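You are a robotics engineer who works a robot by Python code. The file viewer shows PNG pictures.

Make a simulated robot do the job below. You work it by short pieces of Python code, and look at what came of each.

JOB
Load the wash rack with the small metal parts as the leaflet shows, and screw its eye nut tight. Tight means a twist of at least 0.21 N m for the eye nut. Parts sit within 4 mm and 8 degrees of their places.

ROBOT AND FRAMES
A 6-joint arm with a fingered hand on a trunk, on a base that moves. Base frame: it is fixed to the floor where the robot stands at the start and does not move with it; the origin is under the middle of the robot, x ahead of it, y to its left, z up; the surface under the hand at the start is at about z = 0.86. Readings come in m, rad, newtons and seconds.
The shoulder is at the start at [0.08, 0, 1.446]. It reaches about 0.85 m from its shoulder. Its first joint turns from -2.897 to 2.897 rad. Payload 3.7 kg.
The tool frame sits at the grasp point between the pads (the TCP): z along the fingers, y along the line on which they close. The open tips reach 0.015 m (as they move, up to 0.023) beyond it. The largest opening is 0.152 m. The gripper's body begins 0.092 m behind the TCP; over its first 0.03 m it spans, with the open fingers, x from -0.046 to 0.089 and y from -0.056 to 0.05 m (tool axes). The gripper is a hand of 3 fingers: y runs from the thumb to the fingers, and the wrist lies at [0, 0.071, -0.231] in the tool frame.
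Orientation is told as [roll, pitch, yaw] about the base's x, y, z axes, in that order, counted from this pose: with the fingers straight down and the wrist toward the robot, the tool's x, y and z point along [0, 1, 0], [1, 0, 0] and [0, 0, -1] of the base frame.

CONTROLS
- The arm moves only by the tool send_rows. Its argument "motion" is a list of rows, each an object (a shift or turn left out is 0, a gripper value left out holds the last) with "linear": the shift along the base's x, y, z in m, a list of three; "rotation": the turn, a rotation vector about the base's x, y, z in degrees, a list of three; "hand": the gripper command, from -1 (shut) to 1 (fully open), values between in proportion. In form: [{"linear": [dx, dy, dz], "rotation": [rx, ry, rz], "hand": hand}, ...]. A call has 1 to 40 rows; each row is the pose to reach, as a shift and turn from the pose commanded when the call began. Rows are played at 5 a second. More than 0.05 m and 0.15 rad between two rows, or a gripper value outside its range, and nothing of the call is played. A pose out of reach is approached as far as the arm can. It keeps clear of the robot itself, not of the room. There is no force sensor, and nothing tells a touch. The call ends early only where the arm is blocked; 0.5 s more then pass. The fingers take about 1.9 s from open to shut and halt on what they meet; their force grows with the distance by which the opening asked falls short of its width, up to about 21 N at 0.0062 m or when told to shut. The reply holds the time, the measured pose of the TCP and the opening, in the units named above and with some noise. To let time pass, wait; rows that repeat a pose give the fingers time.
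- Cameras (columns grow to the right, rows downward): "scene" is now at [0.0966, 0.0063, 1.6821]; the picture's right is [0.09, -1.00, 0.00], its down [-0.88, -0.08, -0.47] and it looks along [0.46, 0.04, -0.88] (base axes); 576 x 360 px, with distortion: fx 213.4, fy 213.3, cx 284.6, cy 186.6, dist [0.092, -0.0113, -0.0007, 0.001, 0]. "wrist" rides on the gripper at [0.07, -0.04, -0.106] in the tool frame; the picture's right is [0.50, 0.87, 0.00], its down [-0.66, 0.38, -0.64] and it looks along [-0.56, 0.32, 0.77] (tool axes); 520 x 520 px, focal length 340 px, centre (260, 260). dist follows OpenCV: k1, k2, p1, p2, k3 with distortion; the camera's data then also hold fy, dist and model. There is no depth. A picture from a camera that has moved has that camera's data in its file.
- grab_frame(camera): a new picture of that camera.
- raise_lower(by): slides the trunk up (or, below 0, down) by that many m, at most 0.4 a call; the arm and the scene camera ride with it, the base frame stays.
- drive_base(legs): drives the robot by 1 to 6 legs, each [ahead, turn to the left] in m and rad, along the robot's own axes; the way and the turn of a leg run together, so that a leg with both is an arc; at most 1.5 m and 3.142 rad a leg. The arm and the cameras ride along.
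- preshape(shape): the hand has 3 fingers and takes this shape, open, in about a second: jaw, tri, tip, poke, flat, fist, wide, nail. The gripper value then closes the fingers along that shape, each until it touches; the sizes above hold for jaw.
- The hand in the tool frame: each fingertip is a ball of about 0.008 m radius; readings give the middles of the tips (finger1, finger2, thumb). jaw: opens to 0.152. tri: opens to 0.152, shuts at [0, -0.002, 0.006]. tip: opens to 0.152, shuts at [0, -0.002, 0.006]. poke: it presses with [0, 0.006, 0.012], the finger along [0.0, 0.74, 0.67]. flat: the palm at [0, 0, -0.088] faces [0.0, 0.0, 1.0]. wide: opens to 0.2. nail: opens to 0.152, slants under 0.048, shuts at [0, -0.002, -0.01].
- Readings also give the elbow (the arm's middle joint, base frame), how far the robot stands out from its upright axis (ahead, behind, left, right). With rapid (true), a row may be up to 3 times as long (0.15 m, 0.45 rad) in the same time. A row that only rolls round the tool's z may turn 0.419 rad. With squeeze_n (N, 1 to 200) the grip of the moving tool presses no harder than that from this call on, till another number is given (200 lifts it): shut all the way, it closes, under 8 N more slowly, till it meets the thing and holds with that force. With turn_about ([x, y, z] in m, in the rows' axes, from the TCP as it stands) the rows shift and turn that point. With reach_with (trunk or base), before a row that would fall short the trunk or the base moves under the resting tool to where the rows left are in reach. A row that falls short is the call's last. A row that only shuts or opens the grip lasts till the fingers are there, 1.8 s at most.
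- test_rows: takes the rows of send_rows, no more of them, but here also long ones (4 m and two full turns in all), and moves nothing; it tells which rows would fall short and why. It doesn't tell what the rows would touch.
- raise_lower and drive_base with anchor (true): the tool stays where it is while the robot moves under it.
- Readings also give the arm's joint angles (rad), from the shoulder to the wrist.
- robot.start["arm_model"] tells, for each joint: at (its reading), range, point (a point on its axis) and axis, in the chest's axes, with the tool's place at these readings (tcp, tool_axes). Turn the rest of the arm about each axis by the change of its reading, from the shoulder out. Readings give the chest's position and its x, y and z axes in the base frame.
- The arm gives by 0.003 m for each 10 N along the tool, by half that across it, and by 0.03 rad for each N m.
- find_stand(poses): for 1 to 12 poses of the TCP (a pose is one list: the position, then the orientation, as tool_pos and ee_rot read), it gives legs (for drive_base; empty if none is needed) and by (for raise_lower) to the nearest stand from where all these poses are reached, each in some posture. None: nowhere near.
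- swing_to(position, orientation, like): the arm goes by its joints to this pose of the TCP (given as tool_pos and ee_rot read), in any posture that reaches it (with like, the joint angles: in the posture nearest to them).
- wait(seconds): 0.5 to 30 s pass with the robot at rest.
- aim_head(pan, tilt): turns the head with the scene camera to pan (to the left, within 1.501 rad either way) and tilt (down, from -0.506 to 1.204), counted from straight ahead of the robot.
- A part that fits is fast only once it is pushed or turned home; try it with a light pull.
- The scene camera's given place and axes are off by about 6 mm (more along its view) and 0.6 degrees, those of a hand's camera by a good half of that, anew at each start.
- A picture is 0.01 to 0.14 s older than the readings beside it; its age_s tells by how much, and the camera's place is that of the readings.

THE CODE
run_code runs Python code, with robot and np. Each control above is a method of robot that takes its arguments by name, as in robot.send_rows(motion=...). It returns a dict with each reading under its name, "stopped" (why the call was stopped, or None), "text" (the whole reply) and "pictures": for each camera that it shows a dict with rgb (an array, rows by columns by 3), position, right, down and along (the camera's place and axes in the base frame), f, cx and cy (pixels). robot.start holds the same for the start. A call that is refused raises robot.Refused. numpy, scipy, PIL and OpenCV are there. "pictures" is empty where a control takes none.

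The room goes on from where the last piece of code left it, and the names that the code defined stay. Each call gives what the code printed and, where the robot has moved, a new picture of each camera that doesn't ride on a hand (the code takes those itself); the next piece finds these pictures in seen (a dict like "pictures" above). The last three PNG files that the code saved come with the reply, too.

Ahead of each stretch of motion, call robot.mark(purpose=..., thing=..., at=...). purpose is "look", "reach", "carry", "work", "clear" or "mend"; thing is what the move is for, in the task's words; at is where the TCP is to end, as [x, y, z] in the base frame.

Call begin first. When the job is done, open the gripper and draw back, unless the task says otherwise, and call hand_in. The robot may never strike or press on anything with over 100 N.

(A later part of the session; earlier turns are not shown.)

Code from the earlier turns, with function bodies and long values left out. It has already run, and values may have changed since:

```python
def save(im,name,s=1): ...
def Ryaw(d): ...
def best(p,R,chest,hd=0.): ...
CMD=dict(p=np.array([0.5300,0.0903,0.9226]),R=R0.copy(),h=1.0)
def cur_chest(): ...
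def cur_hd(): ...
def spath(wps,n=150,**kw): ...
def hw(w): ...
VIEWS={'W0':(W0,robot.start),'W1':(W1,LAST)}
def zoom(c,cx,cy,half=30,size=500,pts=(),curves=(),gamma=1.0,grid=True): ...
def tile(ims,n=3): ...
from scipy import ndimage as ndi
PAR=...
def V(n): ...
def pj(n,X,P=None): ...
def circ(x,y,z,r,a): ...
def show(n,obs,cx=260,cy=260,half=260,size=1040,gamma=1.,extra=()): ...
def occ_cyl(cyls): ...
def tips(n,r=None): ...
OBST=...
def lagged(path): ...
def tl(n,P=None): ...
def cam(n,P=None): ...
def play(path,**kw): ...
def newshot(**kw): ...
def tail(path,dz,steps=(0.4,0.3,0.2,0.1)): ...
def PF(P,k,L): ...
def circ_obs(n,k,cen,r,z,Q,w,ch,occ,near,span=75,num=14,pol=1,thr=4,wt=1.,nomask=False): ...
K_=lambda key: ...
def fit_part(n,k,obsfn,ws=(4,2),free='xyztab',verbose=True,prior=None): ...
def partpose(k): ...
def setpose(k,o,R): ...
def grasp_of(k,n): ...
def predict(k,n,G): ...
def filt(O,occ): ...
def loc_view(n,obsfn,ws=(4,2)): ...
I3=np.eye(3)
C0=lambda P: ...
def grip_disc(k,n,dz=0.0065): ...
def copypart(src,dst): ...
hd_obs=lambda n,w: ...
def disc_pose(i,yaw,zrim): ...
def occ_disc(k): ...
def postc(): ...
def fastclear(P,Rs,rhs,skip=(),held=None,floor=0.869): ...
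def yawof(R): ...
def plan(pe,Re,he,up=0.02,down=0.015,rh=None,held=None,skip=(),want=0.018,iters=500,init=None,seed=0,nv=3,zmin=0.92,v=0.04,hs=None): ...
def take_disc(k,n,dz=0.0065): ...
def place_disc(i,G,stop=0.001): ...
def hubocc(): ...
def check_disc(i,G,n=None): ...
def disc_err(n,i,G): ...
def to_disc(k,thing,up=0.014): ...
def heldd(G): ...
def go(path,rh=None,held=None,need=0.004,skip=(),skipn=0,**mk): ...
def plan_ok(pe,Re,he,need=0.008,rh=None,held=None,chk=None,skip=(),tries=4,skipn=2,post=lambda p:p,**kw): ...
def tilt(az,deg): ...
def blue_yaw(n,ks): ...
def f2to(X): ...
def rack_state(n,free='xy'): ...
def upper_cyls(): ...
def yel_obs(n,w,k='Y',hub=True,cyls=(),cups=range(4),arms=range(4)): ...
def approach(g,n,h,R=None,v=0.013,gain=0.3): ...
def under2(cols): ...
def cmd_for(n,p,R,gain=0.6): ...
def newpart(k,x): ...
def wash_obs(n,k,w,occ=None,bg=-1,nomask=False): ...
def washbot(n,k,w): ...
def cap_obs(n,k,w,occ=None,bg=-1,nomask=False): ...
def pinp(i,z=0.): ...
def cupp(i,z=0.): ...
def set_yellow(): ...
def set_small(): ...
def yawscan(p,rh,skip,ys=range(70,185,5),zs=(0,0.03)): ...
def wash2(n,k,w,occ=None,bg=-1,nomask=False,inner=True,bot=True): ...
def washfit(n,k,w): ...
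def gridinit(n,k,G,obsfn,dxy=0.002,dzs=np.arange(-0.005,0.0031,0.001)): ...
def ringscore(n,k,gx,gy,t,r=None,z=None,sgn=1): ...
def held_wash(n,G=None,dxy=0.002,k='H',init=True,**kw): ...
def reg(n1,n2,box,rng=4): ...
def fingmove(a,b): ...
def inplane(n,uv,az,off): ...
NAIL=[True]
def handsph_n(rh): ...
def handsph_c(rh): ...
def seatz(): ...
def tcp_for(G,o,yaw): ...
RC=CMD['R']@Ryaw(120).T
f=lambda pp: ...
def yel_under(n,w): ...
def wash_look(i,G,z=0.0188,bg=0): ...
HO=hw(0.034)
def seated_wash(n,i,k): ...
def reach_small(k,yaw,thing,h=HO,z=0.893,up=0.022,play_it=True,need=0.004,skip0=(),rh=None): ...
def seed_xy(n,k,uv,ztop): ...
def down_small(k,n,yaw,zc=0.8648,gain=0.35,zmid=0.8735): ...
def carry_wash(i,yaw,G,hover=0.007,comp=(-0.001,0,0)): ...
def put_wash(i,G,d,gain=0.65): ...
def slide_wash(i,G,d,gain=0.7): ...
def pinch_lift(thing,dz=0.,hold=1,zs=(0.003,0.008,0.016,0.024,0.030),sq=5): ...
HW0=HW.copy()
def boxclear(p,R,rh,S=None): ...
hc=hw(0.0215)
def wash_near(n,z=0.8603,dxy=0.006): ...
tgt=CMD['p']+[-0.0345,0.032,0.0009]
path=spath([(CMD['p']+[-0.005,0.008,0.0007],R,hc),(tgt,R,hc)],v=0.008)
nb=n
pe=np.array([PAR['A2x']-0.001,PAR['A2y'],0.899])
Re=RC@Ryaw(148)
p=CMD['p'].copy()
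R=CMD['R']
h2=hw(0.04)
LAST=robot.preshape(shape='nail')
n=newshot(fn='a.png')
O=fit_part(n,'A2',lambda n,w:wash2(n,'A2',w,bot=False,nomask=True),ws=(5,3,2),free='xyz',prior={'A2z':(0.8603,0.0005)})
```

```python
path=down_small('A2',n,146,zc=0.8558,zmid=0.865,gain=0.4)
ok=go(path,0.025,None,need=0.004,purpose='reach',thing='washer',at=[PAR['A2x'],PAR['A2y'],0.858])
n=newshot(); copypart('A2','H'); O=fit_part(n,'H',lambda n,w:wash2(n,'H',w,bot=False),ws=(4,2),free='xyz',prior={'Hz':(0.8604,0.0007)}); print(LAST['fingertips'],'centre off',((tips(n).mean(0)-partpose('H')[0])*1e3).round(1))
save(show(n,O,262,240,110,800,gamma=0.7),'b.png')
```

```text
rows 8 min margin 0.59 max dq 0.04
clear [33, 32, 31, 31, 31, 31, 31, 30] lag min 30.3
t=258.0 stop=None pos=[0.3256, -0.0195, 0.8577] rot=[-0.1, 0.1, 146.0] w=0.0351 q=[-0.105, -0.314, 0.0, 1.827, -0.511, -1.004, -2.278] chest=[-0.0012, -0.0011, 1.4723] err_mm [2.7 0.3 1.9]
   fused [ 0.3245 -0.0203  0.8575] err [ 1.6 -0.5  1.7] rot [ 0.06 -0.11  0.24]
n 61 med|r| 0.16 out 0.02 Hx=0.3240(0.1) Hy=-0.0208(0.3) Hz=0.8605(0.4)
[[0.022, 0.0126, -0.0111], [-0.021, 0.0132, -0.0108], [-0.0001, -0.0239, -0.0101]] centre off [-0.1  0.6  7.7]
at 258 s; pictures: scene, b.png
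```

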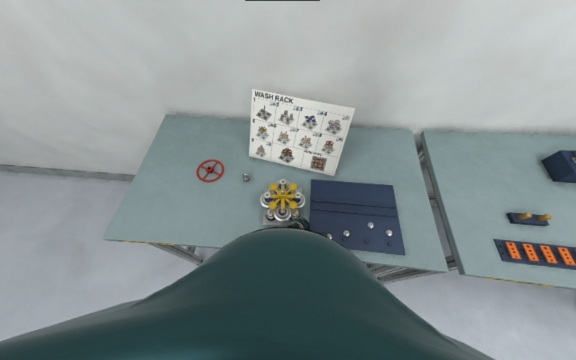

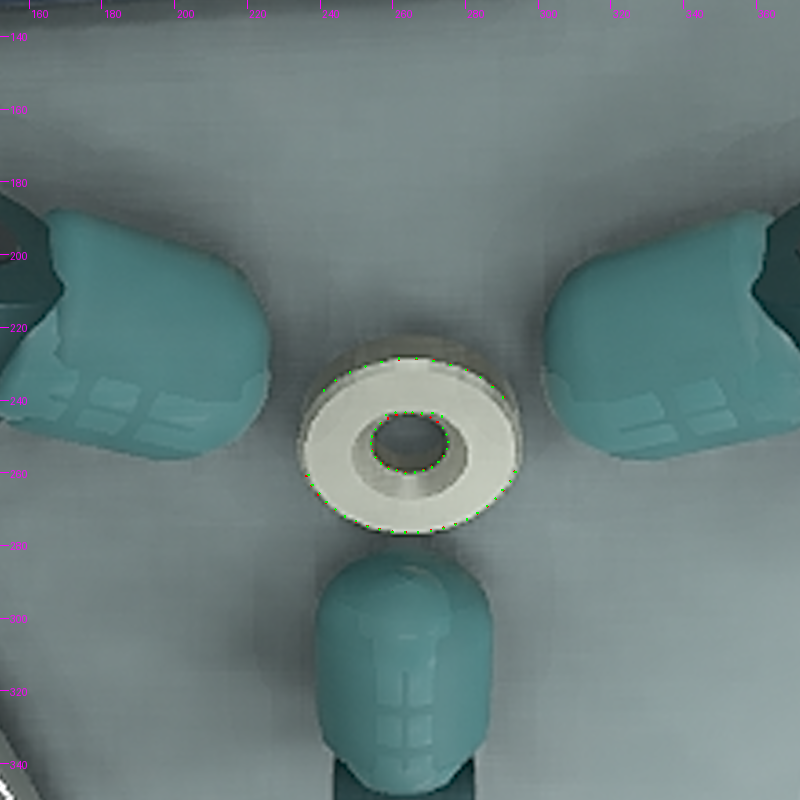

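```python
n0,n=pinch_lift('washer')
G0,O0=held_wash(n0,bot=False); a=show(n0,O0,262,250,50,600,gamma=0.7)
GW,O=held_wash(n,(np.array([0,0,0.]),G0[1]),bot=False); b=show(n,O,262,250,50,600,gamma=0.7)
save(tile([a,b],2),'b.png')
```

```text
t=258.9 stop=None pos=[0.324, -0.0199, 0.8576] rot=[-0.2, 0.1, 146.0] w=0.0205 q=[-0.105, -0.314, 0.0, 1.831, -0.51, -1.005, -2.281] chest=[-0.0016, -0.001, 1.4723] err_mm [ 1.1 -0.1  1.8]
   fused [ 0.3241 -0.0197  0.8574] err [1.2 0.1 1.6] rot [ 0.11 -0.18  0.29]
[[0.0164, 0.0087, -0.0102], [-0.016, 0.0094, -0.0102], [0.0, -0.0175, -0.0106]]
t=260.4 stop=None pos=[0.3236, -0.0217, 0.8856] rot=[-0.1, -0.1, 146.0] w=0.0209 q=[-0.098, -0.326, 0.0, 1.943, -0.476, -1.094, -2.344] chest=[-0.0006, -0.0002, 1.4727] err_mm [ 0.7 -1.9 -0.2]
   fused [ 0.3233 -0.0211  0.8854] err [ 0.4 -1.4 -0.4] rot [0.14 0.08 0.24]
[[0.0147, 0.0081, -0.0104], [-0.0155, 0.0093, -0.0103], [0.0003, -0.0189, -0.0104]]
init [28.1558  0.     -0.0015  0.002 ]
n 46 med|r| 0.11 out 0.0 Hx=0.3241(0.1) Hy=-0.0198(0.6) Hz=0.8592(0.6) Ha=0.0093(15.5) Hb=0.0065(19.9)
in hand mm [ 0.1 -0.1 -1.8] tilt [0.5 0.4] tips above bottom [8.4 8.5 8.9]
init [15.2741  0.001  -0.0005 -0.001 ]
n 42 med|r| 0.17 out 0.02 Hx=0.3243(0.1) Hy=-0.0215(0.6) Hz=0.8844(0.7) Ha=0.0212(16.4) Hb=0.0224(23.5)
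in hand mm [-0.3 -1.   1. ] tilt [1.2 1.3] tips above bottom [11.4 11.4 11.4]
at 260 s; pictures: scene, b.png
```

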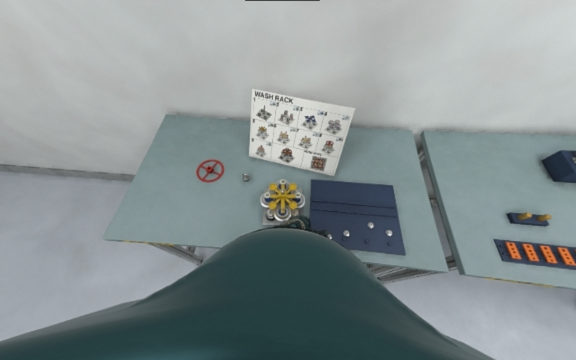

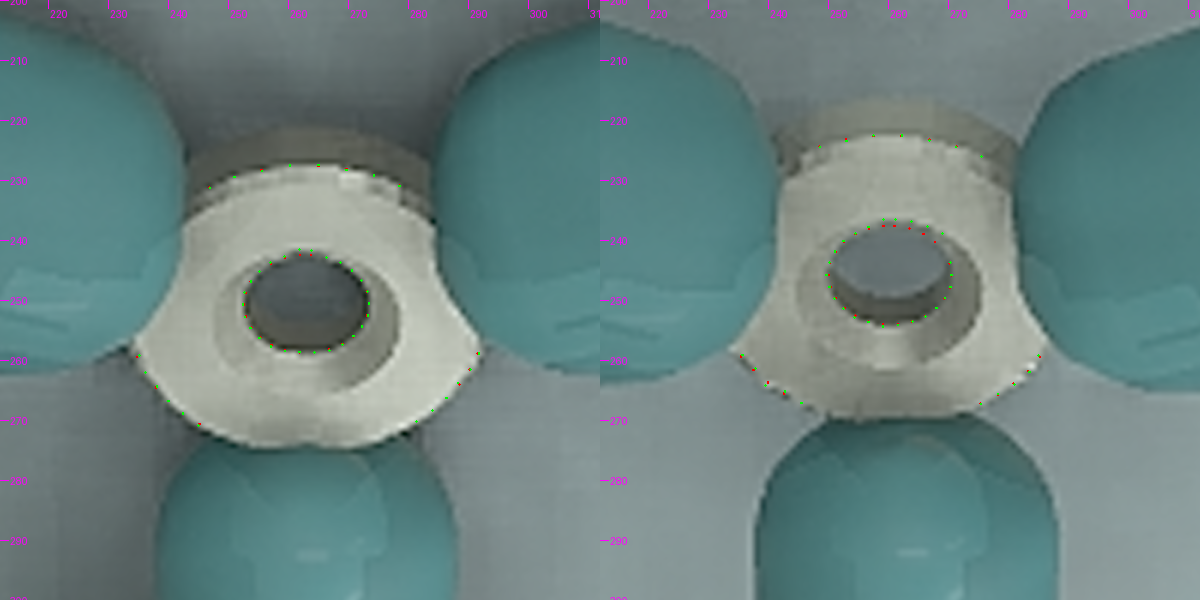

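```python
HW=HW0
ok=carry_wash(2,137,GW,comp=(-0.0013,-0.0010,0))
print(LAST['gripper_width'])
if ok:
    n,GW2,d=wash_look(2,(GW[0]+[0,0,0.0005],GW[1]))
```

```text
cost 0.295 via [[0.346, 0.004, 0.981, 144.113], [0.363, 0.016, 1.005, 142.98], [0.385, 0.031, 1.016, 140.495]]
score 1.0
rows 13 min margin 0.3 max dq 0.13
clear [32, 35, 38, 39, 43, 41, 39, 29, 17, 9, 7, 5, 4] lag min 4.4
t=263.5 stop=None pos=[0.4057, 0.0396, 0.9839] rot=[-0.2, -0.1, 136.9] w=0.0208 q=[-0.309, 0.003, 0.0, 2.025, -0.595, -1.625, -2.238] chest=[-0.0007, -0.0003, 1.4727] err_mm [ 3.  -0.5 -1.6]
   fused [0.4044 0.039  0.9854] err [ 1.8 -1.  -0. ] rot [ 0.21 -0.15  0.15]
0.0208
W116 n 98 med 0.17 corr [ 0.2  0.9  0.5  0.3 -0.1 -0.2] true-cmd [ 2.  -0.1  0.4]
n 42 med|r| 0.17 out 0.12 Hx=0.4057(0.2) Hy=0.0389(0.6) Hz=0.9852(0.7) Ha=0.0206(17.3) Hb=-0.0057(25.2)
in hand mm [ 0.  -1.5  0.7] tilt [ 1.2 -0.3] tips above bottom [11.  11.3 11.1]
washer - pin mm [ 0.8 -1.7  8.2] w 0.0208
at 263 s; pictures: scene, b.png
```

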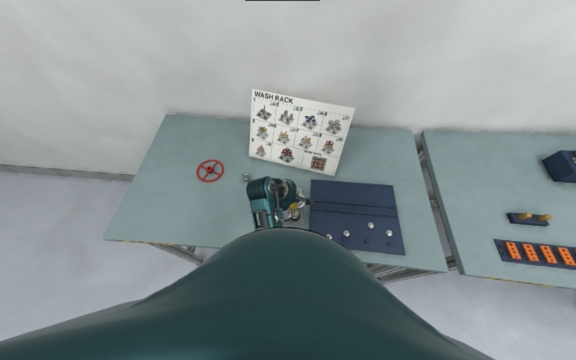

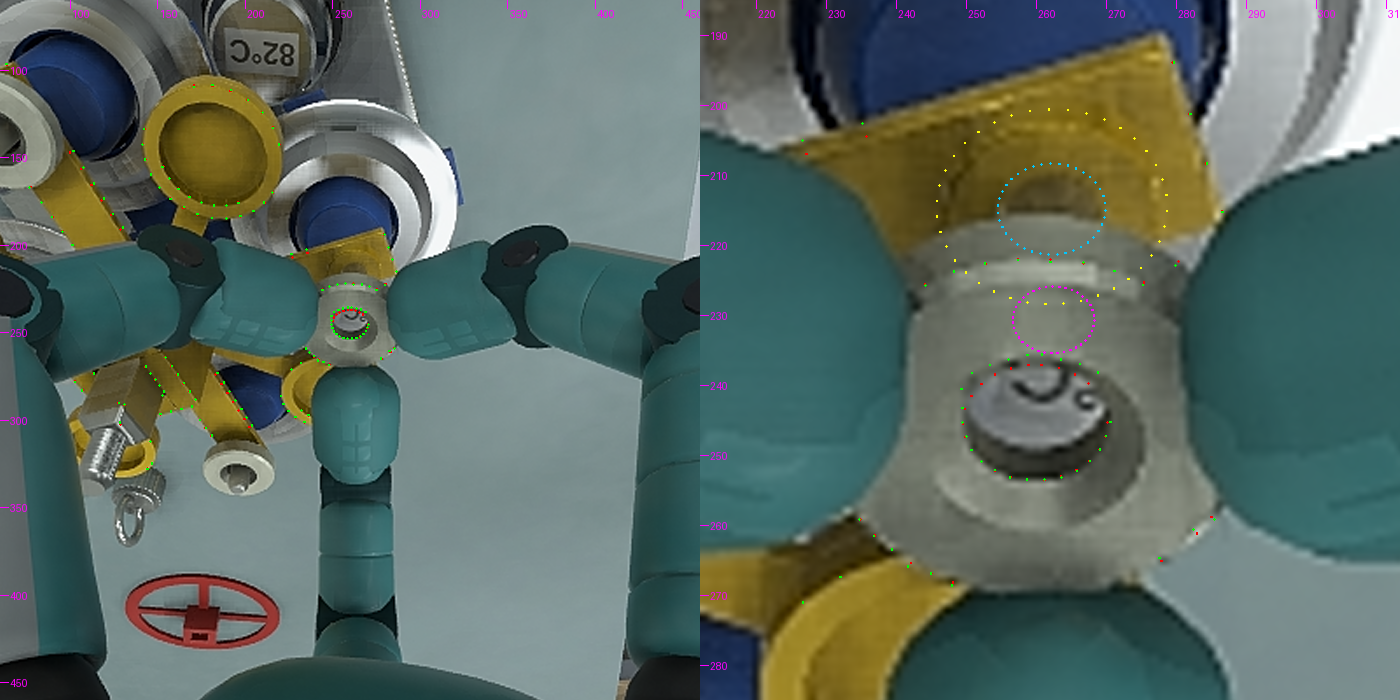

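```python
n,GW3,d,ok=put_wash(2,GW2,d,gain=0.5)
```

```text
t=265.0 stop=None pos=[0.4041, 0.0397, 0.9801] rot=[-0.2, -0.2, 136.9] w=0.0197 q=[-0.312, -0.003, 0.0, 2.011, -0.595, -1.611, -2.224] chest=[-0.0006, -0.0002, 1.4727] err_mm [ 1.9 -1.2  0.1]
   fused [0.4036 0.04   0.9802] err [ 1.3 -0.9  0.2] rot [ 0.23 -0.06  0.13]
W117 n 95 med 0.19 corr [ 0.5  0.8  0.4  0.2 -0.1 -0.1] true-cmd [ 1.8 -0.1  0.6]
n 41 med|r| 0.16 out 0.07 Hx=0.4048(0.2) Hy=0.0395(0.6) Hz=0.9800(0.7) Ha=0.0570(17.8) Hb=0.0075(25.6)
in hand mm [ 0.4 -1.4  0.6] tilt [3.3 0.4] tips above bottom [10.4 11.8 10.4]
washer - pin mm [-0.1 -1.1  3. ] w 0.0197
t=266.7 stop=None pos=[0.4031, 0.0412, 0.9665] rot=[-0.2, -0.1, 136.9] w=0.0195 q=[-0.318, -0.014, 0.0, 1.972, -0.597, -1.571, -2.192] chest=[-0.0005, -0.0002, 1.4727] err_mm [ 0.8 -0.1 -1.7]
   fused [0.4035 0.0411 0.9669] err [ 1.2 -0.2 -1.3] rot [ 0.18 -0.14  0.14]
W118 n 85 med 0.2 corr [ 0.   0.9  0.5 -0.1 -0.2  0.5] true-cmd [ 1.2  0.7 -0.8]
n 45 med|r| 0.59 out 0.2 Hx=0.4044(0.2) Hy=0.0412(0.6) Hz=0.9658(0.8) Ha=0.0287(18.2) Hb=0.0048(26.4)
in hand mm [-0.  -1.2  1.6] tilt [1.6 0.3] tips above bottom [12.8 12.4 12.4]
washer - pin mm [-0.6  0.6  1.1] w 0.0195
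at 267 s; pictures: scene, b.png
```

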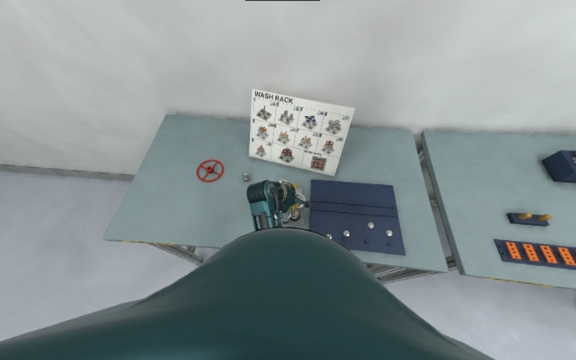

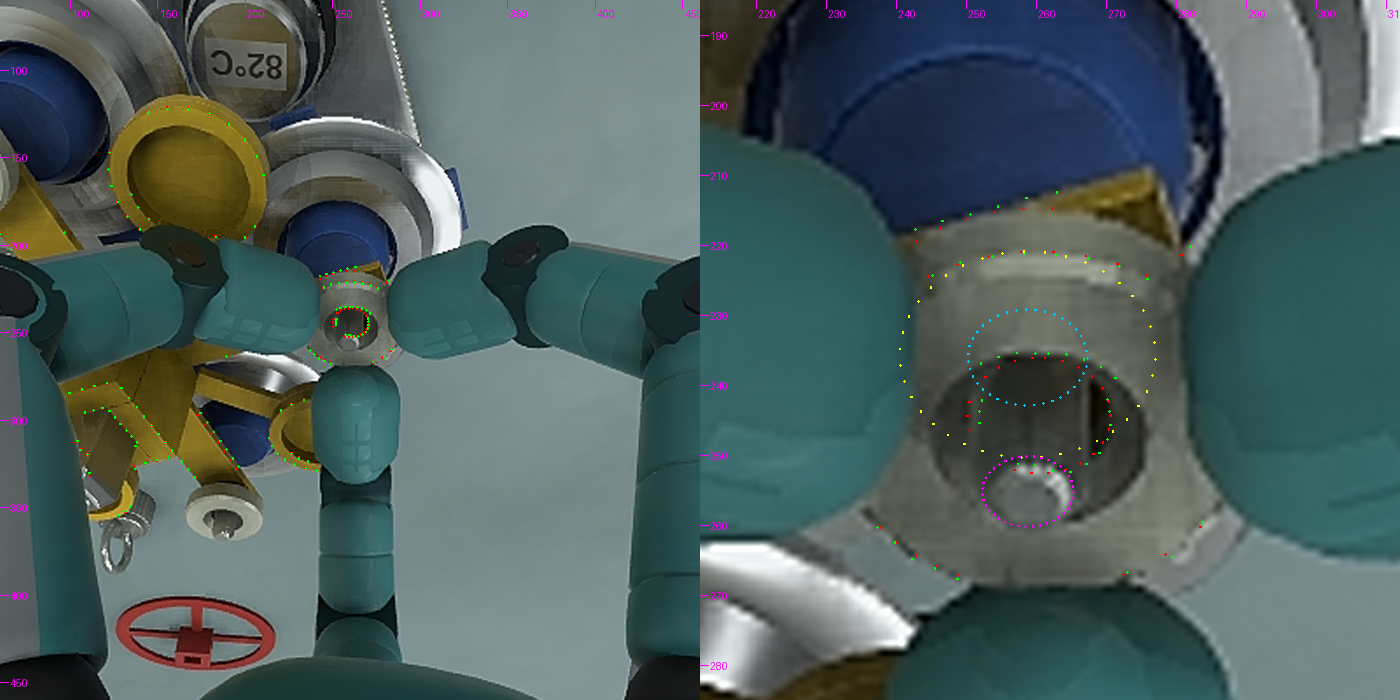

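```python
robot.mark(purpose='clear',thing='washer',at=(CMD['p']+[0,0,0.03]).tolist())
HC=hw(0.030)
play([(CMD['p']+[0,0,0.001],CMD['R'],HC)])
n=newshot(); O=seated_wash(n,2,'S2'); save(tile([show(n,O,260,260,200,700),show(n,O,262,235,50,700)],2),'b.png')
set_small(); [OBST.pop(k,None) for k in('A0','A1','A2','A3')]
for i in range(4):
    print('cup',i,yawscan(np.r_[cupp(i)[:2],0.9675],0.017,(),ys=range(80,195,5),zs=(0,0.03)))
for k in ('C0','C1','C2','C3'):
    print(k,yawscan(np.array([PAR[k+'x'],PAR[k+'y'],0.873]),0.021,(k,),ys=range(70,160,5),zs=(0,0.04)))
```

```text
t=267.4 stop=None pos=[0.4035, 0.0431, 0.9689] rot=[-0.2, -0.1, 136.9] w=0.0219 q=[-0.316, -0.01, 0.0, 1.972, -0.597, -1.574, -2.196] chest=[-0.0006, -0.0002, 1.4727] err_mm [ 1.2  1.8 -0.3]
   fused [0.4039 0.0416 0.9687] err [ 1.6  0.3 -0.5] rot [ 0.17 -0.13  0.15]
W119 n 86 med 0.16 corr [ 0.5  0.5  0.2 -0.1 -0.1  0.5] true-cmd [ 2.2  0.8 -0.3]
n 34 med|r| 0.32 out 0.12 S2x=0.4047(0.2) S2y=0.0406(0.5) S2z=0.9664(0.6) S2a=0.0004(15.7) S2b=-0.0129(26.4)
seat err mm [-0.2 -0.   1.7]
cup 0 100:-4/0.07 105:-3/0.12 110:-1/0.16 115:-3/0.21 120:-3/0.25 125:-3/0.30 130:-3/0.34 135:-1/0.39 140:1/0.43 145:-2/0.47 150:-5/0.51 155:-7/0.54 160:-10/0.46 165:-13/0.37 170:-16/0.28 175:-13/0.19 180:-10/0.09
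cup 1 115:-3/0.09 120:-5/0.14 125:-8/0.18 130:-10/0.23 135:-14/0.28 140:-16/0.33 145:-13/0.37 150:-10/0.41 155:-8/0.46 160:-5/0.48 165:-2/0.39 170:1/0.30 175:-1/0.21 180:-3/0.12
cup 2 100:-11/0.06 105:-14/0.11 110:-16/0.16 115:-14/0.21 120:-11/0.26 125:-9/0.31 130:-6/0.35 135:-3/0.40 140:0/0.44 145:-1/0.48 150:-3/0.43 155:-3/0.34 160:-4/0.25 165:-3/0.16 170:-1/0.06
cup 3 90:-11/0.07 95:-8/0.12 100:-6/0.16 105:-3/0.21 110:0/0.26 115:-1/0.30 120:-3/0.35 125:-3/0.39 130:-4/0.43 135:-3/0.47 140:-1/0.51 145:-3/0.53 150:-3/0.45 155:-3/0.36 160:-3/0.27 165:-1/0.18 170:1/0.08
C0 70:3/0.59 75:3/0.64 80:3/0.69 85:3/0.72 90:4/0.75 95:4/0.78 100:6/0.70 105:7/0.60 110:9/0.49 115:11/0.38 120:14/0.27 125:11/0.15
C1 70:11/0.39 75:9/0.45 80:6/0.50 85:4/0.54 90:2/0.58 95:0/0.61 100:-1/0.56 105:-1/0.45 110:-1/0.33 115:-1/0.21 120:-1/0.09
C2 70:-1/0.39 75:-2/0.44 80:-3/0.49 85:-4/0.54 90:-4/0.60 95:-4/0.65 100:-4/0.70 105:-4/0.70 110:-4/0.61 115:-4/0.51 120:-3/0.40 125:-2/0.29 130:-1/0.18 135:1/0.06
C3 70:-1/0.25 75:0/0.31 80:2/0.36 85:4/0.42 90:4/0.47 95:5/0.53 100:6/0.58 105:6/0.64 110:4/0.69 115:2/0.67 120:1/0.59 125:-1/0.48 130:-2/0.37 135:-3/0.26 140:-4/0.14
at 267 s; pictures: scene, b.png
```

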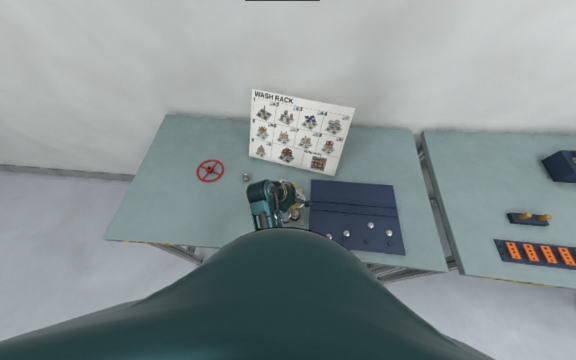

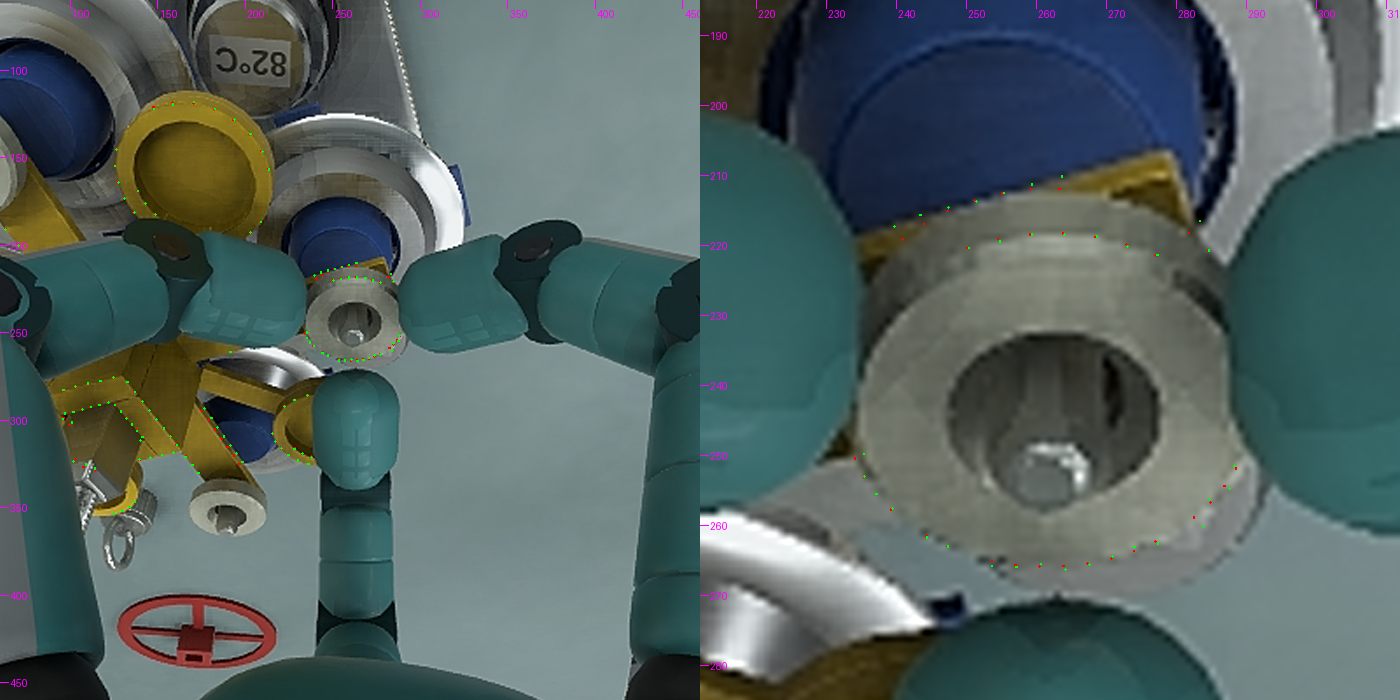

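```python
def fingers_n(rh):
    rk=np.interp(rh,[0.008,0.0254,0.034],[0.056,0.066,0.071]); S=[]
    ch=np.array([[rh,-0.0102,0.0085],[rh+0.008,-0.0122,0.0105],[rh+0.0226,-0.0172,0.0105],[rk,-0.046,0.0115],[0.04,-0.092,0.014]])
    for a in(-90,30,150):
        u=np.array([np.cos(np.radians(a)),np.sin(np.radians(a))])
        for i in range(4):
            for t in np.linspace(0,1,9)[:-1]:
                q=ch[i]*(1-t)+ch[i+1]*t; S.append([*(u*q[0]),q[1],q[2]])
    return np.array(S)
def fineclear(p,R,rh,detail=False):
    S=fingers_n(rh); X=p+S[:,:3]@R.T; a=PAR['Yt']; out={}
    u=(X[:,:2]-[PAR['Yx'],PAR['Yy']])@np.array([[np.cos(a),-np.sin(a)],[np.sin(a),np.cos(a)]])
    for nm,h,z in(('hub',0.013,PAR['Yz']+0.0284),('post',0.0062,1.004),('stud',0.004,1.0187)):
        q=np.c_[np.abs(u)-h,X[:,2]-z]; out[nm]=(np.linalg.norm(np.maximum(q,0),axis=1)+np.minimum(q.max(1),0)-S[:,3]).min()
    for nm,cs,r,z in(('pin',[pinp(i) for i in range(4)],0.003,0.0188),('wash',[pinp(i) for i in range(4)],0.0117,0.0128),('cup',[cupp(i) for i in range(4)],0.0154,0.0075)):
        out[nm]=min((np.hypot(np.maximum(np.hypot(*(X[:,:2]-c[:2]).T)-r,0),np.maximum(X[:,2]-PAR['Yz']-z,0))-S[:,3]).min() for c in cs)
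    return {k:round(v*1e3,1) for k,v in out.items()} if detail else min(v for k,v in out.items() if k!='cup')
for i in range(4):
    p=np.r_[cupp(i)[:2],0.9675]; L=[]
    for y in range(95,186,3):
        m=min(best(p+[0,0,z],Ryaw(y),cur_chest(),cur_hd())[1] for z in(0,0.03))
        if m>0.1: L.append((round(min(fineclear(p,Ryaw(y),r) for r in(0.013,0.016))*1e3,1),y,round(m,2)))
    L.sort(reverse=True); print(i,L[:5],fineclear(p,Ryaw(L[0][1]),0.016,True))
for k,ys in (('C2',range(45,75,5)),): print(k,yawscan(np.array([PAR[k+'x'],PAR[k+'y'],0.873]),0.019,(k,),ys=ys,zs=(0,0.04)))
```

```text
0 [(np.float64(2.7), 143, np.float64(0.46)), (np.float64(2.1), 140, np.float64(0.43)), (np.float64(1.4), 146, np.float64(0.48)), (np.float64(1.4), 137, np.float64(0.41)), (np.float64(0.3), 110, np.float64(0.16))] {'hub': np.float64(3.4), 'post': np.float64(6.8), 'stud': np.float64(9.5), 'pin': np.float64(4.5), 'wash': np.float64(2.7), 'cup': np.float64(3.5)}
1 [(np.float64(2.9), 167, np.float64(0.36)), (np.float64(2.2), 170, np.float64(0.3)), (np.float64(1.6), 173, np.float64(0.25)), (np.float64(1.1), 164, np.float64(0.41)), (np.float64(0.3), 176, np.float64(0.19))] {'hub': np.float64(3.1), 'post': np.float64(6.3), 'stud': np.float64(9.0), 'pin': np.float64(4.8), 'wash': np.float64(2.9), 'cup': np.float64(3.5)}
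2 [(np.float64(2.9), 137, np.float64(0.41)), (np.float64(2.2), 140, np.float64(0.44)), (np.float64(1.6), 143, np.float64(0.46)), (np.float64(1.1), 134, np.float64(0.39)), (np.float64(0.3), 146, np.float64(0.48))] {'hub': np.float64(3.1), 'post': np.float64(6.3), 'stud': np.float64(9.0), 'pin': np.float64(4.8), 'wash': np.float64(2.9), 'cup': np.float64(3.5)}
3 [(np.float64(2.9), 107, np.float64(0.23)), (np.float64(2.2), 110, np.float64(0.26)), (np.float64(1.6), 113, np.float64(0.28)), (np.float64(1.4), 167, np.float64(0.14)), (np.float64(1.1), 104, np.float64(0.2))] {'hub': np.float64(3.1), 'post': np.float64(6.3), 'stud': np.float64(9.0), 'pin': np.float64(4.8), 'wash': np.float64(2.9), 'cup': np.float64(3.5)}
C2 45:7/0.14 50:5/0.19 55:4/0.24 60:2/0.29 65:1/0.34 70:-0/0.39
at 267 s; pictures: none, as the robot has not moved
```

```python
HC=hw(0.024)
def reach_cap(k,yaw,z=0.890,up=0.022,keep=4,skipn=2):
    pe=np.array([PAR[k+'x']-0.001,PAR[k+'y']+0.0005,z]); Re=RC@Ryaw(yaw); h0=CMD['h']; rh=max(0.008+(h0+1)*0.038,0.02)
    path=plan_ok(pe+[0,0,0.006],Re,HC,need=0.008,rh=rh,up=up,down=0.012,v=0.04,skipn=skipn,post=lambda p:tail(p,0.006,(0.6,0.4)))
    path=[(p,R,h0 if i<keep else HC) for i,(p,R,h) in enumerate(path)]
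    return go(path,rh,None,need=0.003,skipn=skipn,purpose='reach',thing='cap',at=[pe[0],pe[1],0.873])
ok=reach_cap('C3',101)
n=newshot(fn='a.png')
O=fit_part(n,'C3',lambda n,w:cap_obs(n,'C3',w),ws=(5,3,2),free='xyz',prior={'C3z':(0.8697,0.0006)})
save(show(n,O,262,220,60,700),'b.png')
```

```text
cost 0.414 via [[0.385, -0.007, 1.012, 126.654], [0.369, -0.049, 0.998, 118.32], [0.355, -0.104, 0.961, 107.241]]
score 9.1
rows 14 min margin 0.26 max dq 0.11
clear [9, 21, 27, 33, 41, 46, 43, 52, 62, 43, 29, 22, 19, 17] lag min 17.5
t=270.8 stop=None pos=[0.3479, -0.1485, 0.8894] rot=[0.0, 0.0, 101.2] w=0.0237 q=[0.302, -0.096, 0.0, 1.765, -0.62, -1.337, -2.023] chest=[-0.0006, -0.0002, 1.4727] err_mm [ 2.1  0.1 -0.6]
   fused [ 0.3475 -0.149   0.8903] err [ 1.8 -0.4  0.3] rot [ 0.   -0.03  0.38]
n 59 med|r| 0.11 out 0.0 C3x=0.3467(0.2) C3y=-0.1485(0.2) C3z=0.8698(0.5)
at 271 s; pictures: scene, a.png, b.png
```

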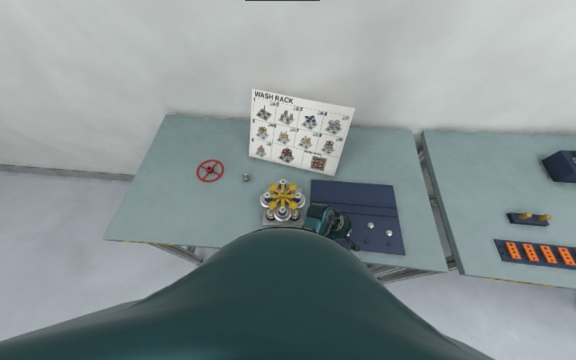

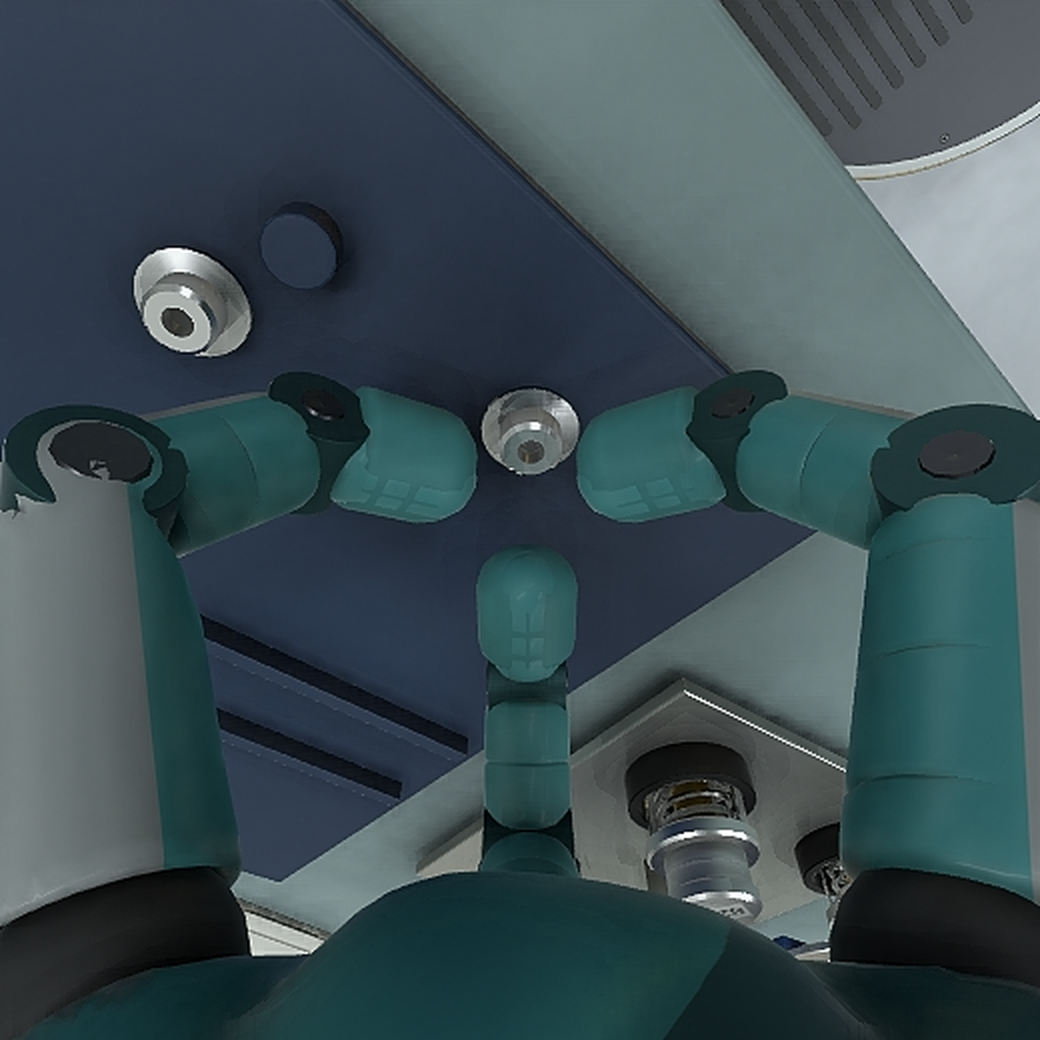

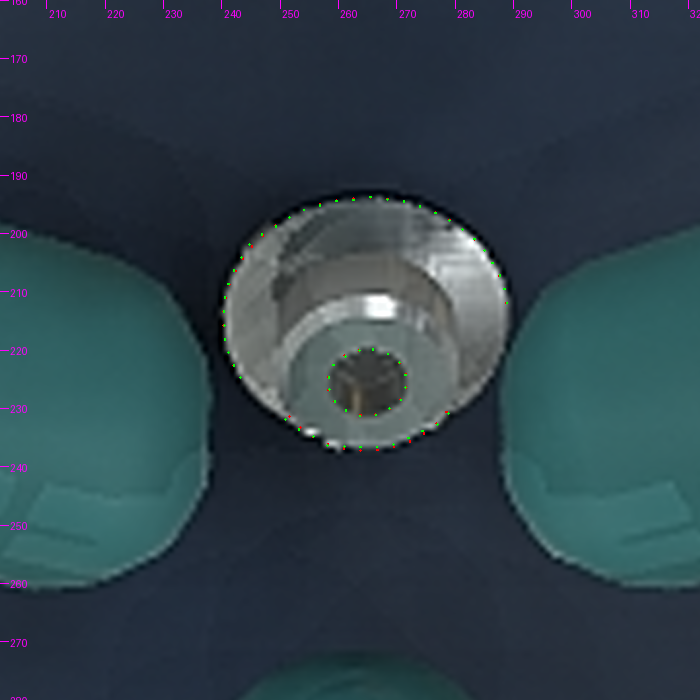

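```python
def down_cap(k,n,zc=0.8730,gain=0.6,yaw=None):
    g=np.array([PAR[k+'x'],PAR[k+'y'],zc+0.006]); e=tl(n)[0]-V(n)['cmd']['p']; e[2]=0; c=g-gain*e-np.array([0.0004,0,0])
    path=tail(spath([(c,CMD['R'] if yaw is None else RC@Ryaw(yaw),CMD['h'])],v=0.008),0.006,(0.45,0.35,0.2))
    ok=go(path,0.02,None,need=0.001,skip=(k,),purpose='reach',thing='cap',at=[g[0],g[1],zc])
    n=newshot(); copypart(k,'H'); O=fit_part(n,'H',lambda n,w:cap_obs(n,'H',w),ws=(4,2),free='xyz',prior={'Hz':(0.8697,0.0007),'Hx':(g[0],0.001),'Hy':(g[1],0.001)})
    d=tips(n).mean(0)-partpose('H')[0]; print(LAST['fingertips'],'tips rel cap',(d*1e3).round(1),'tcp rel cap',((tl(n)[0]-partpose('H')[0])*1e3).round(1))
    save(show(n,O,262,245,60,700,gamma=0.8),'b.png'); return n,d
n,d=down_cap('C3',n)
```

```text
rows 5 min margin 0.68 max dq 0.02
clear [12, 8, 7, 5, 5] lag min 5.0
t=272.1 stop=None pos=[0.3469, -0.1483, 0.8719] rot=[0.0, 0.0, 101.2] w=0.0237 q=[0.302, -0.098, 0.0, 1.7, -0.63, -1.285, -1.983] chest=[-0.0005, -0.0002, 1.4727] err_mm [ 1.7 -0.1 -1.1]
   fused [ 0.3459 -0.1484  0.8728] err [ 0.7 -0.2 -0.2] rot [ 0.01 -0.03  0.36]
n 44 med|r| 0.11 out 0.0 Hx=0.3465(0.3) Hy=-0.1486(0.2) Hz=0.8694(0.5)
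[[0.0172, 0.01, -0.0094], [-0.016, 0.0094, -0.0105], [0.0009, -0.0203, -0.0103]] tips rel cap [-1.2 -0.2 13.4] tcp rel cap [-0.5  0.2  3.3]
at 272 s; pictures: scene, b.png
```

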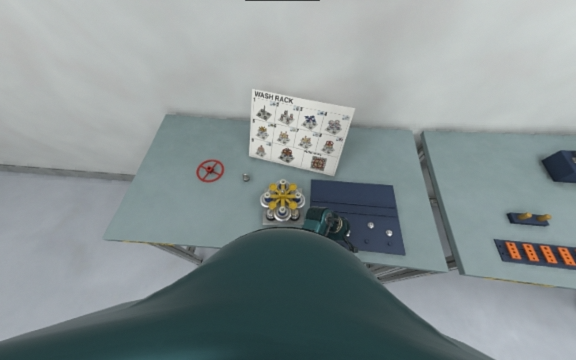

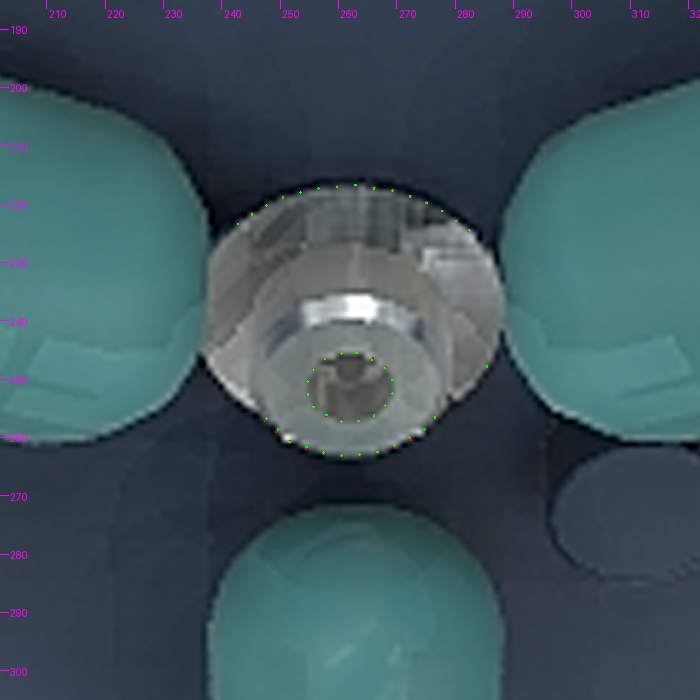

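```python
n0,n=pinch_lift('cap',hold=2,zs=(0.003,0.008,0.015,0.020))
save(tile([zoom(V(k),262,240,45,700,gamma=0.8) for k in(n0,n)],2),'b.png')
```

```text
t=273.7 stop=None pos=[0.3459, -0.1487, 0.8731] rot=[0.0, -0.1, 101.1] w=0.0092 q=[0.302, -0.098, 0.0, 1.702, -0.63, -1.286, -1.984] chest=[-0.0008, -0.0001, 1.4727] err_mm [ 0.7 -0.5  0.1]
   fused [ 0.3456 -0.1485  0.8734] err [ 0.3 -0.3  0.4] rot [ 0.02 -0.05  0.32]
[[0.0095, 0.0061, -0.01], [-0.0109, 0.0063, -0.0099], [-0.0003, -0.0134, -0.0099]]
t=275.0 stop=None pos=[0.3452, -0.1489, 0.8922] rot=[0.0, 0.0, 101.2] w=0.0092 q=[0.302, -0.105, 0.0, 1.78, -0.62, -1.344, -2.028] chest=[-0.0006, -0.0003, 1.4727] err_mm [-0.  -0.7 -0.8]
   fused [ 0.3449 -0.1485  0.8925] err [-0.4 -0.3 -0.5] rot [-0.01 -0.02  0.37]
[[0.0095, 0.0061, -0.01], [-0.0108, 0.0059, -0.0096], [-0.0003, -0.0134, -0.0099]]
at 275 s; pictures: scene, b.png
```

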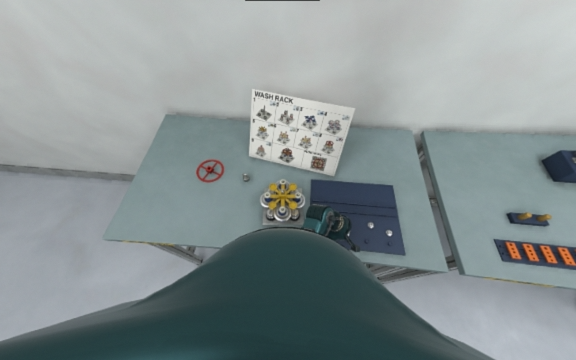

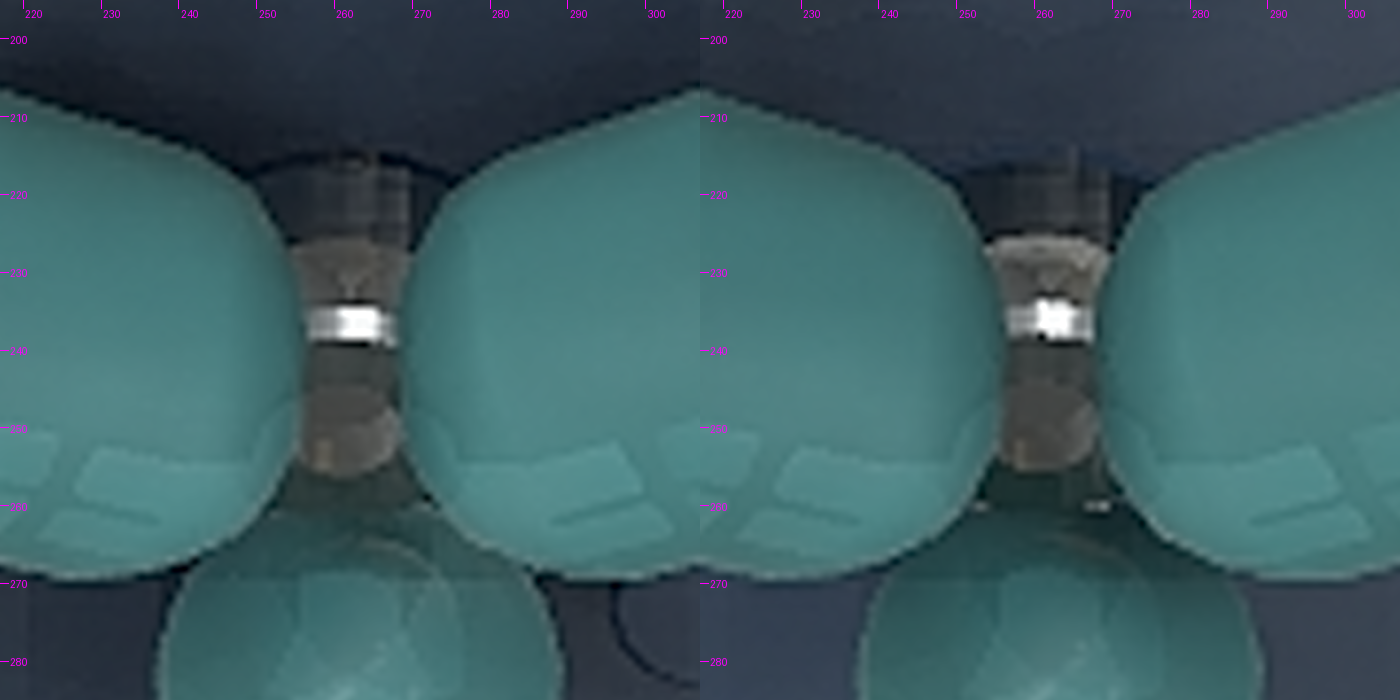

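```python
def capscore(n,k,gx,gy,t):
    tt=np.r_[np.linspace(-0.9,0.9,9),np.pi+np.linspace(-0.9,0.9,9)]; o,_=cam(n); c=partpose(k)[0]; az=np.arctan2(o[1]-c[1],o[0]-c[0])-PAR[k+'t']
    uv=pj(n,PF(PAR,k,circ(0,0,PAR['cH'],PAR['co'],tt+az))); N=uv-pj(n,PF(PAR,k,[[0,0,PAR['cH']]])); N/=np.linalg.norm(N,axis=1,keepdims=True)
    return abs(np.mean(ndi.map_coordinates(gx,uv.T[::-1],order=1)*N[:,0]+ndi.map_coordinates(gy,uv.T[::-1],order=1)*N[:,1]))
def capheld_obs(n,k,w):
    return [circ_obs(n,k,C0,K_('co'),K_('cH'),I3,min(w,2),None,None,0,70,10,0,thr=1.2,nomask=True),
            circ_obs(n,k,C0,K_('co'),K_('cH'),I3,min(w,2),None,None,1,50,8,0,thr=1.2,nomask=True),
            circ_obs(n,k,C0,K_('cn'),lambda P:P['cH']-0.0008,I3,min(w,2),None,None,1,14,4,-1,thr=3,nomask=True)]
def held_cap(n,G,zs=0.0003,k='H'):
    predict(k,n,G); c=partpose(k)[0]; setpose(k,c,np.eye(3)); t=tips(n).mean(0)
    O=fit_part(n,k,lambda n,w:capheld_obs(n,k,w),ws=(2,1.5),free='xyz',prior={k+'x':(c[0],0.0006),k+'y':(c[1],0.0006),k+'z':(c[2],zs)})
    G2=grasp_of(k,n); print('cap in hand mm',(G2[0]*1e3).round(2),'tips mean',(np.mean(VIEWS[n][1]['fingertips'],0)*1e3).round(1)); return G2,O
def cap_grasp(npre,n0,n):
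    G=grasp_of('H',npre); print('before',(G[0]*1e3).round(2))
    G=(np.array([0,-0.0003,G[0][2]+0.0003]),G[1])
    G0,O0=held_cap(n0,G,zs=0.0005); G1,O1=held_cap(n,G0,zs=0.0005)
    save(tile([show(n0,O0,262,240,35,600,gamma=0.7),show(n,O1,262,240,35,600,gamma=0.7)],2),'b.png'); return G1
names=[k for k in VIEWS if k.startswith('W')]; GC=cap_grasp(names[-3],n0,n)
```

```text
before [-0.49 -0.28  3.34]
n 20 med|r| 0.24 out 0.0 Hx=0.3460(0.3) Hy=-0.1492(0.3) Hz=0.8699(0.4)
cap in hand mm [-0.25 -0.74  3.58] tips mean [-0.6 -0.3 -9.9]
n 20 med|r| 0.2 out 0.05 Hx=0.3452(0.3) Hy=-0.1495(0.3) Hz=0.8888(0.4)
cap in hand mm [-0.15 -1.06  3.64] tips mean [-0.5 -0.5 -9.8]
at 275 s; pictures: b.png
```

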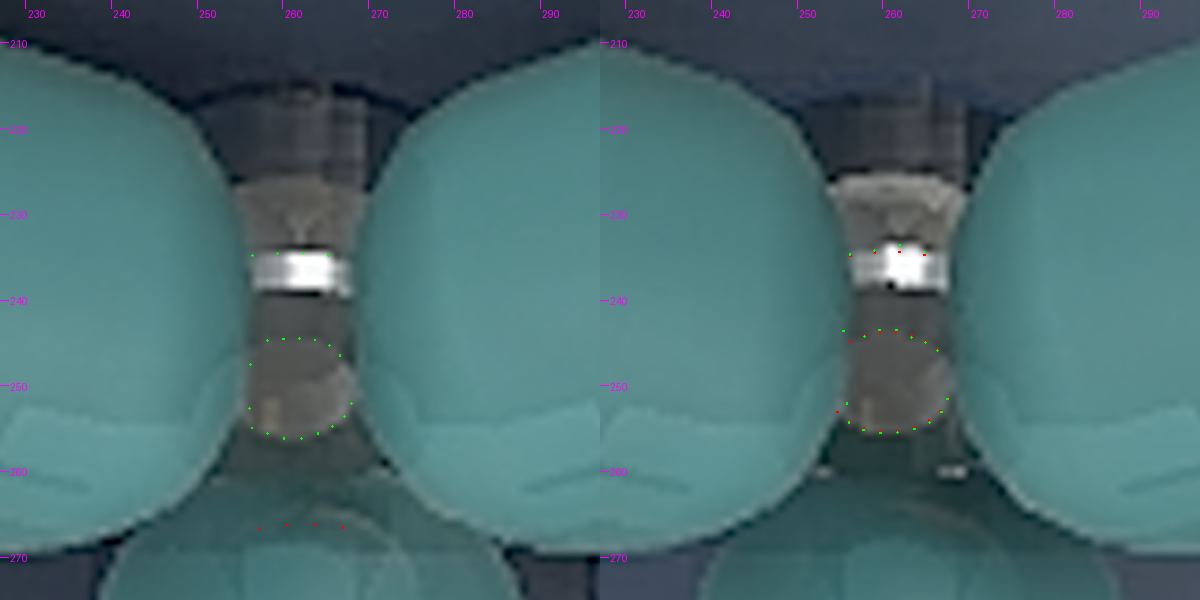

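```python
HCAP=np.array([[0,0,-0.002,0.0055]]+[[0.008*np.cos(a),0.008*np.sin(a),0.001,0.003] for a in np.arange(6)*np.pi/3])
CUPYAW={0:143,1:167,2:137.5,3:107.5}
def carry_cap(i,G,hover=0.007,comp=(-0.0015,-0.0005,0),**kw):
    pe,Re=tcp_for(G,cupp(i,0.0075+hover),CUPYAW[i]); Re=RC@Re; pe=pe+comp; dz=0.022
    path=plan_ok(pe+[0,0,dz],Re,-1.0,need=0.008,rh=0.013,held=HCAP,chk=HCAP,up=0.02,down=0.014,v=0.034,post=lambda p:p,**kw)
    path=tail(path,dz,(0.3,0.25,0.2,0.15,0.1))
    print('fine',[round(fineclear(p,R,0.013)*1e3,1) for p,R,h in path[-9:]],[round(fineclear(p,R,0.013)*1e3,1) for p,R,h in lagged(path)[-10:]])
    return go(path,0.013,HCAP,need=0.002,purpose='carry',thing='cap',at=cupp(i,0.009).tolist())
def cap_under(n,w):
    oc=occ_cyl([(PAR['Hx'],PAR['Hy'],0.0125,PAR['Hz']-0.001,PAR['Hz']+0.003),(PAR['Hx'],PAR['Hy'],0.008,PAR['Hz'],PAR['Hz']+0.010)]+[(*pinp(i)[:2],0.0132,PAR['Yz']+0.0062,PAR['Yz']+0.0135) for i in range(4)]+[(*cupp(j)[:2],0.008,PAR['Yz']+0.004,PAR['Yz']+0.0145) for j in CAPS])
    return filt(yel_obs(n,min(w,4),cyls=postc()),oc)
CAPS=[]
def cap_look(i,G,z=0.0075):
    n=newshot(); predict('H',n,G); O1=loc_view(n,cap_under); G2,O2=held_cap(n,G)
    d=partpose('H')[0]-cupp(i,z); print('cap - cup mm',(d*1e3).round(2),'w',LAST['gripper_width'],'fine',fineclear(*tl(n),0.013,True))
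    t=np.linspace(0,2*np.pi,70); c=cupp(i); h=partpose('H')[0]
    ex=[pj(n,circ(c[0],c[1],c[2]+0.0075,r,t)) for r in(PAR['Yci'],PAR['YcR'])]+[pj(n,circ(h[0],h[1],h[2]+0.001,0.011,t))]
    save(tile([show(n,O1+O2,260,260,200,700),show(n,O1+O2,262,228,42,700,extra=ex)],2),'b.png'); return n,G2,d
OBST.pop('C3',None)
ok=carry_cap(1,GC)
if ok: n,GC2,d=cap_look(1,GC)
```

```text
cost 0.553 via [[0.368, -0.08, 0.991, 121.461], [0.384, -0.026, 1.021, 134.237], [0.406, 0.043, 1.036, 150.38]]
score 2.5
fine [np.float64(18.5), np.float64(17.5), np.float64(13.9), np.float64(11.8), np.float64(10.0), np.float64(8.7), np.float64(7.9), np.float64(7.2), np.float64(6.2)] [np.float64(15.6), np.float64(12.7), np.float64(11.7), np.float64(10.6), np.float64(9.3), np.float64(8.4), np.float64(7.8), np.float64(7.0), np.float64(6.5), np.float64(6.3)]
rows 20 min margin 0.3 max dq 0.09
clear [21, 37, 57, 67, 60, 55, 59, 56, 54, 35, 23, 17, 17, 13, 11, 9, 8, 6, 4, 3] lag min 3.2
t=279.5 stop=None pos=[0.42, 0.0819, 0.9765] rot=[0.1, -0.3, 167.0] w=0.0091 q=[-0.347, 0.003, 0.0, 1.99, -0.361, -1.396, -2.616] chest=[-0.0005, -0.0002, 1.4727] err_mm [1.  0.4 0.2]
   fused [0.4194 0.0817 0.9767] err [0.4 0.2 0.3] rot [-0.01  0.32  0.2 ]
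W124 n 106 med 0.33 corr [ 0.5  1.3  0.2  0.1 -0.2  1.3] true-cmd [1.  1.5 0.5]
n 18 med|r| 0.61 out 0.0 Hx=0.4212(0.2) Hy=0.0825(0.2) Hz=0.9731(0.3)
cap in hand mm [ 0.14 -1.32  3.7 ] tips mean [ -0.6  -0.6 -10.4]
cap - cup mm [-0.36  0.66  7.47] w 0.0091 fine {'hub': np.float64(7.7), 'post': np.float64(9.3), 'stud': np.float64(9.7), 'pin': np.float64(12.8), 'wash': np.float64(12.6), 'cup': np.float64(12.8)}
at 279 s; pictures: scene, b.png
```

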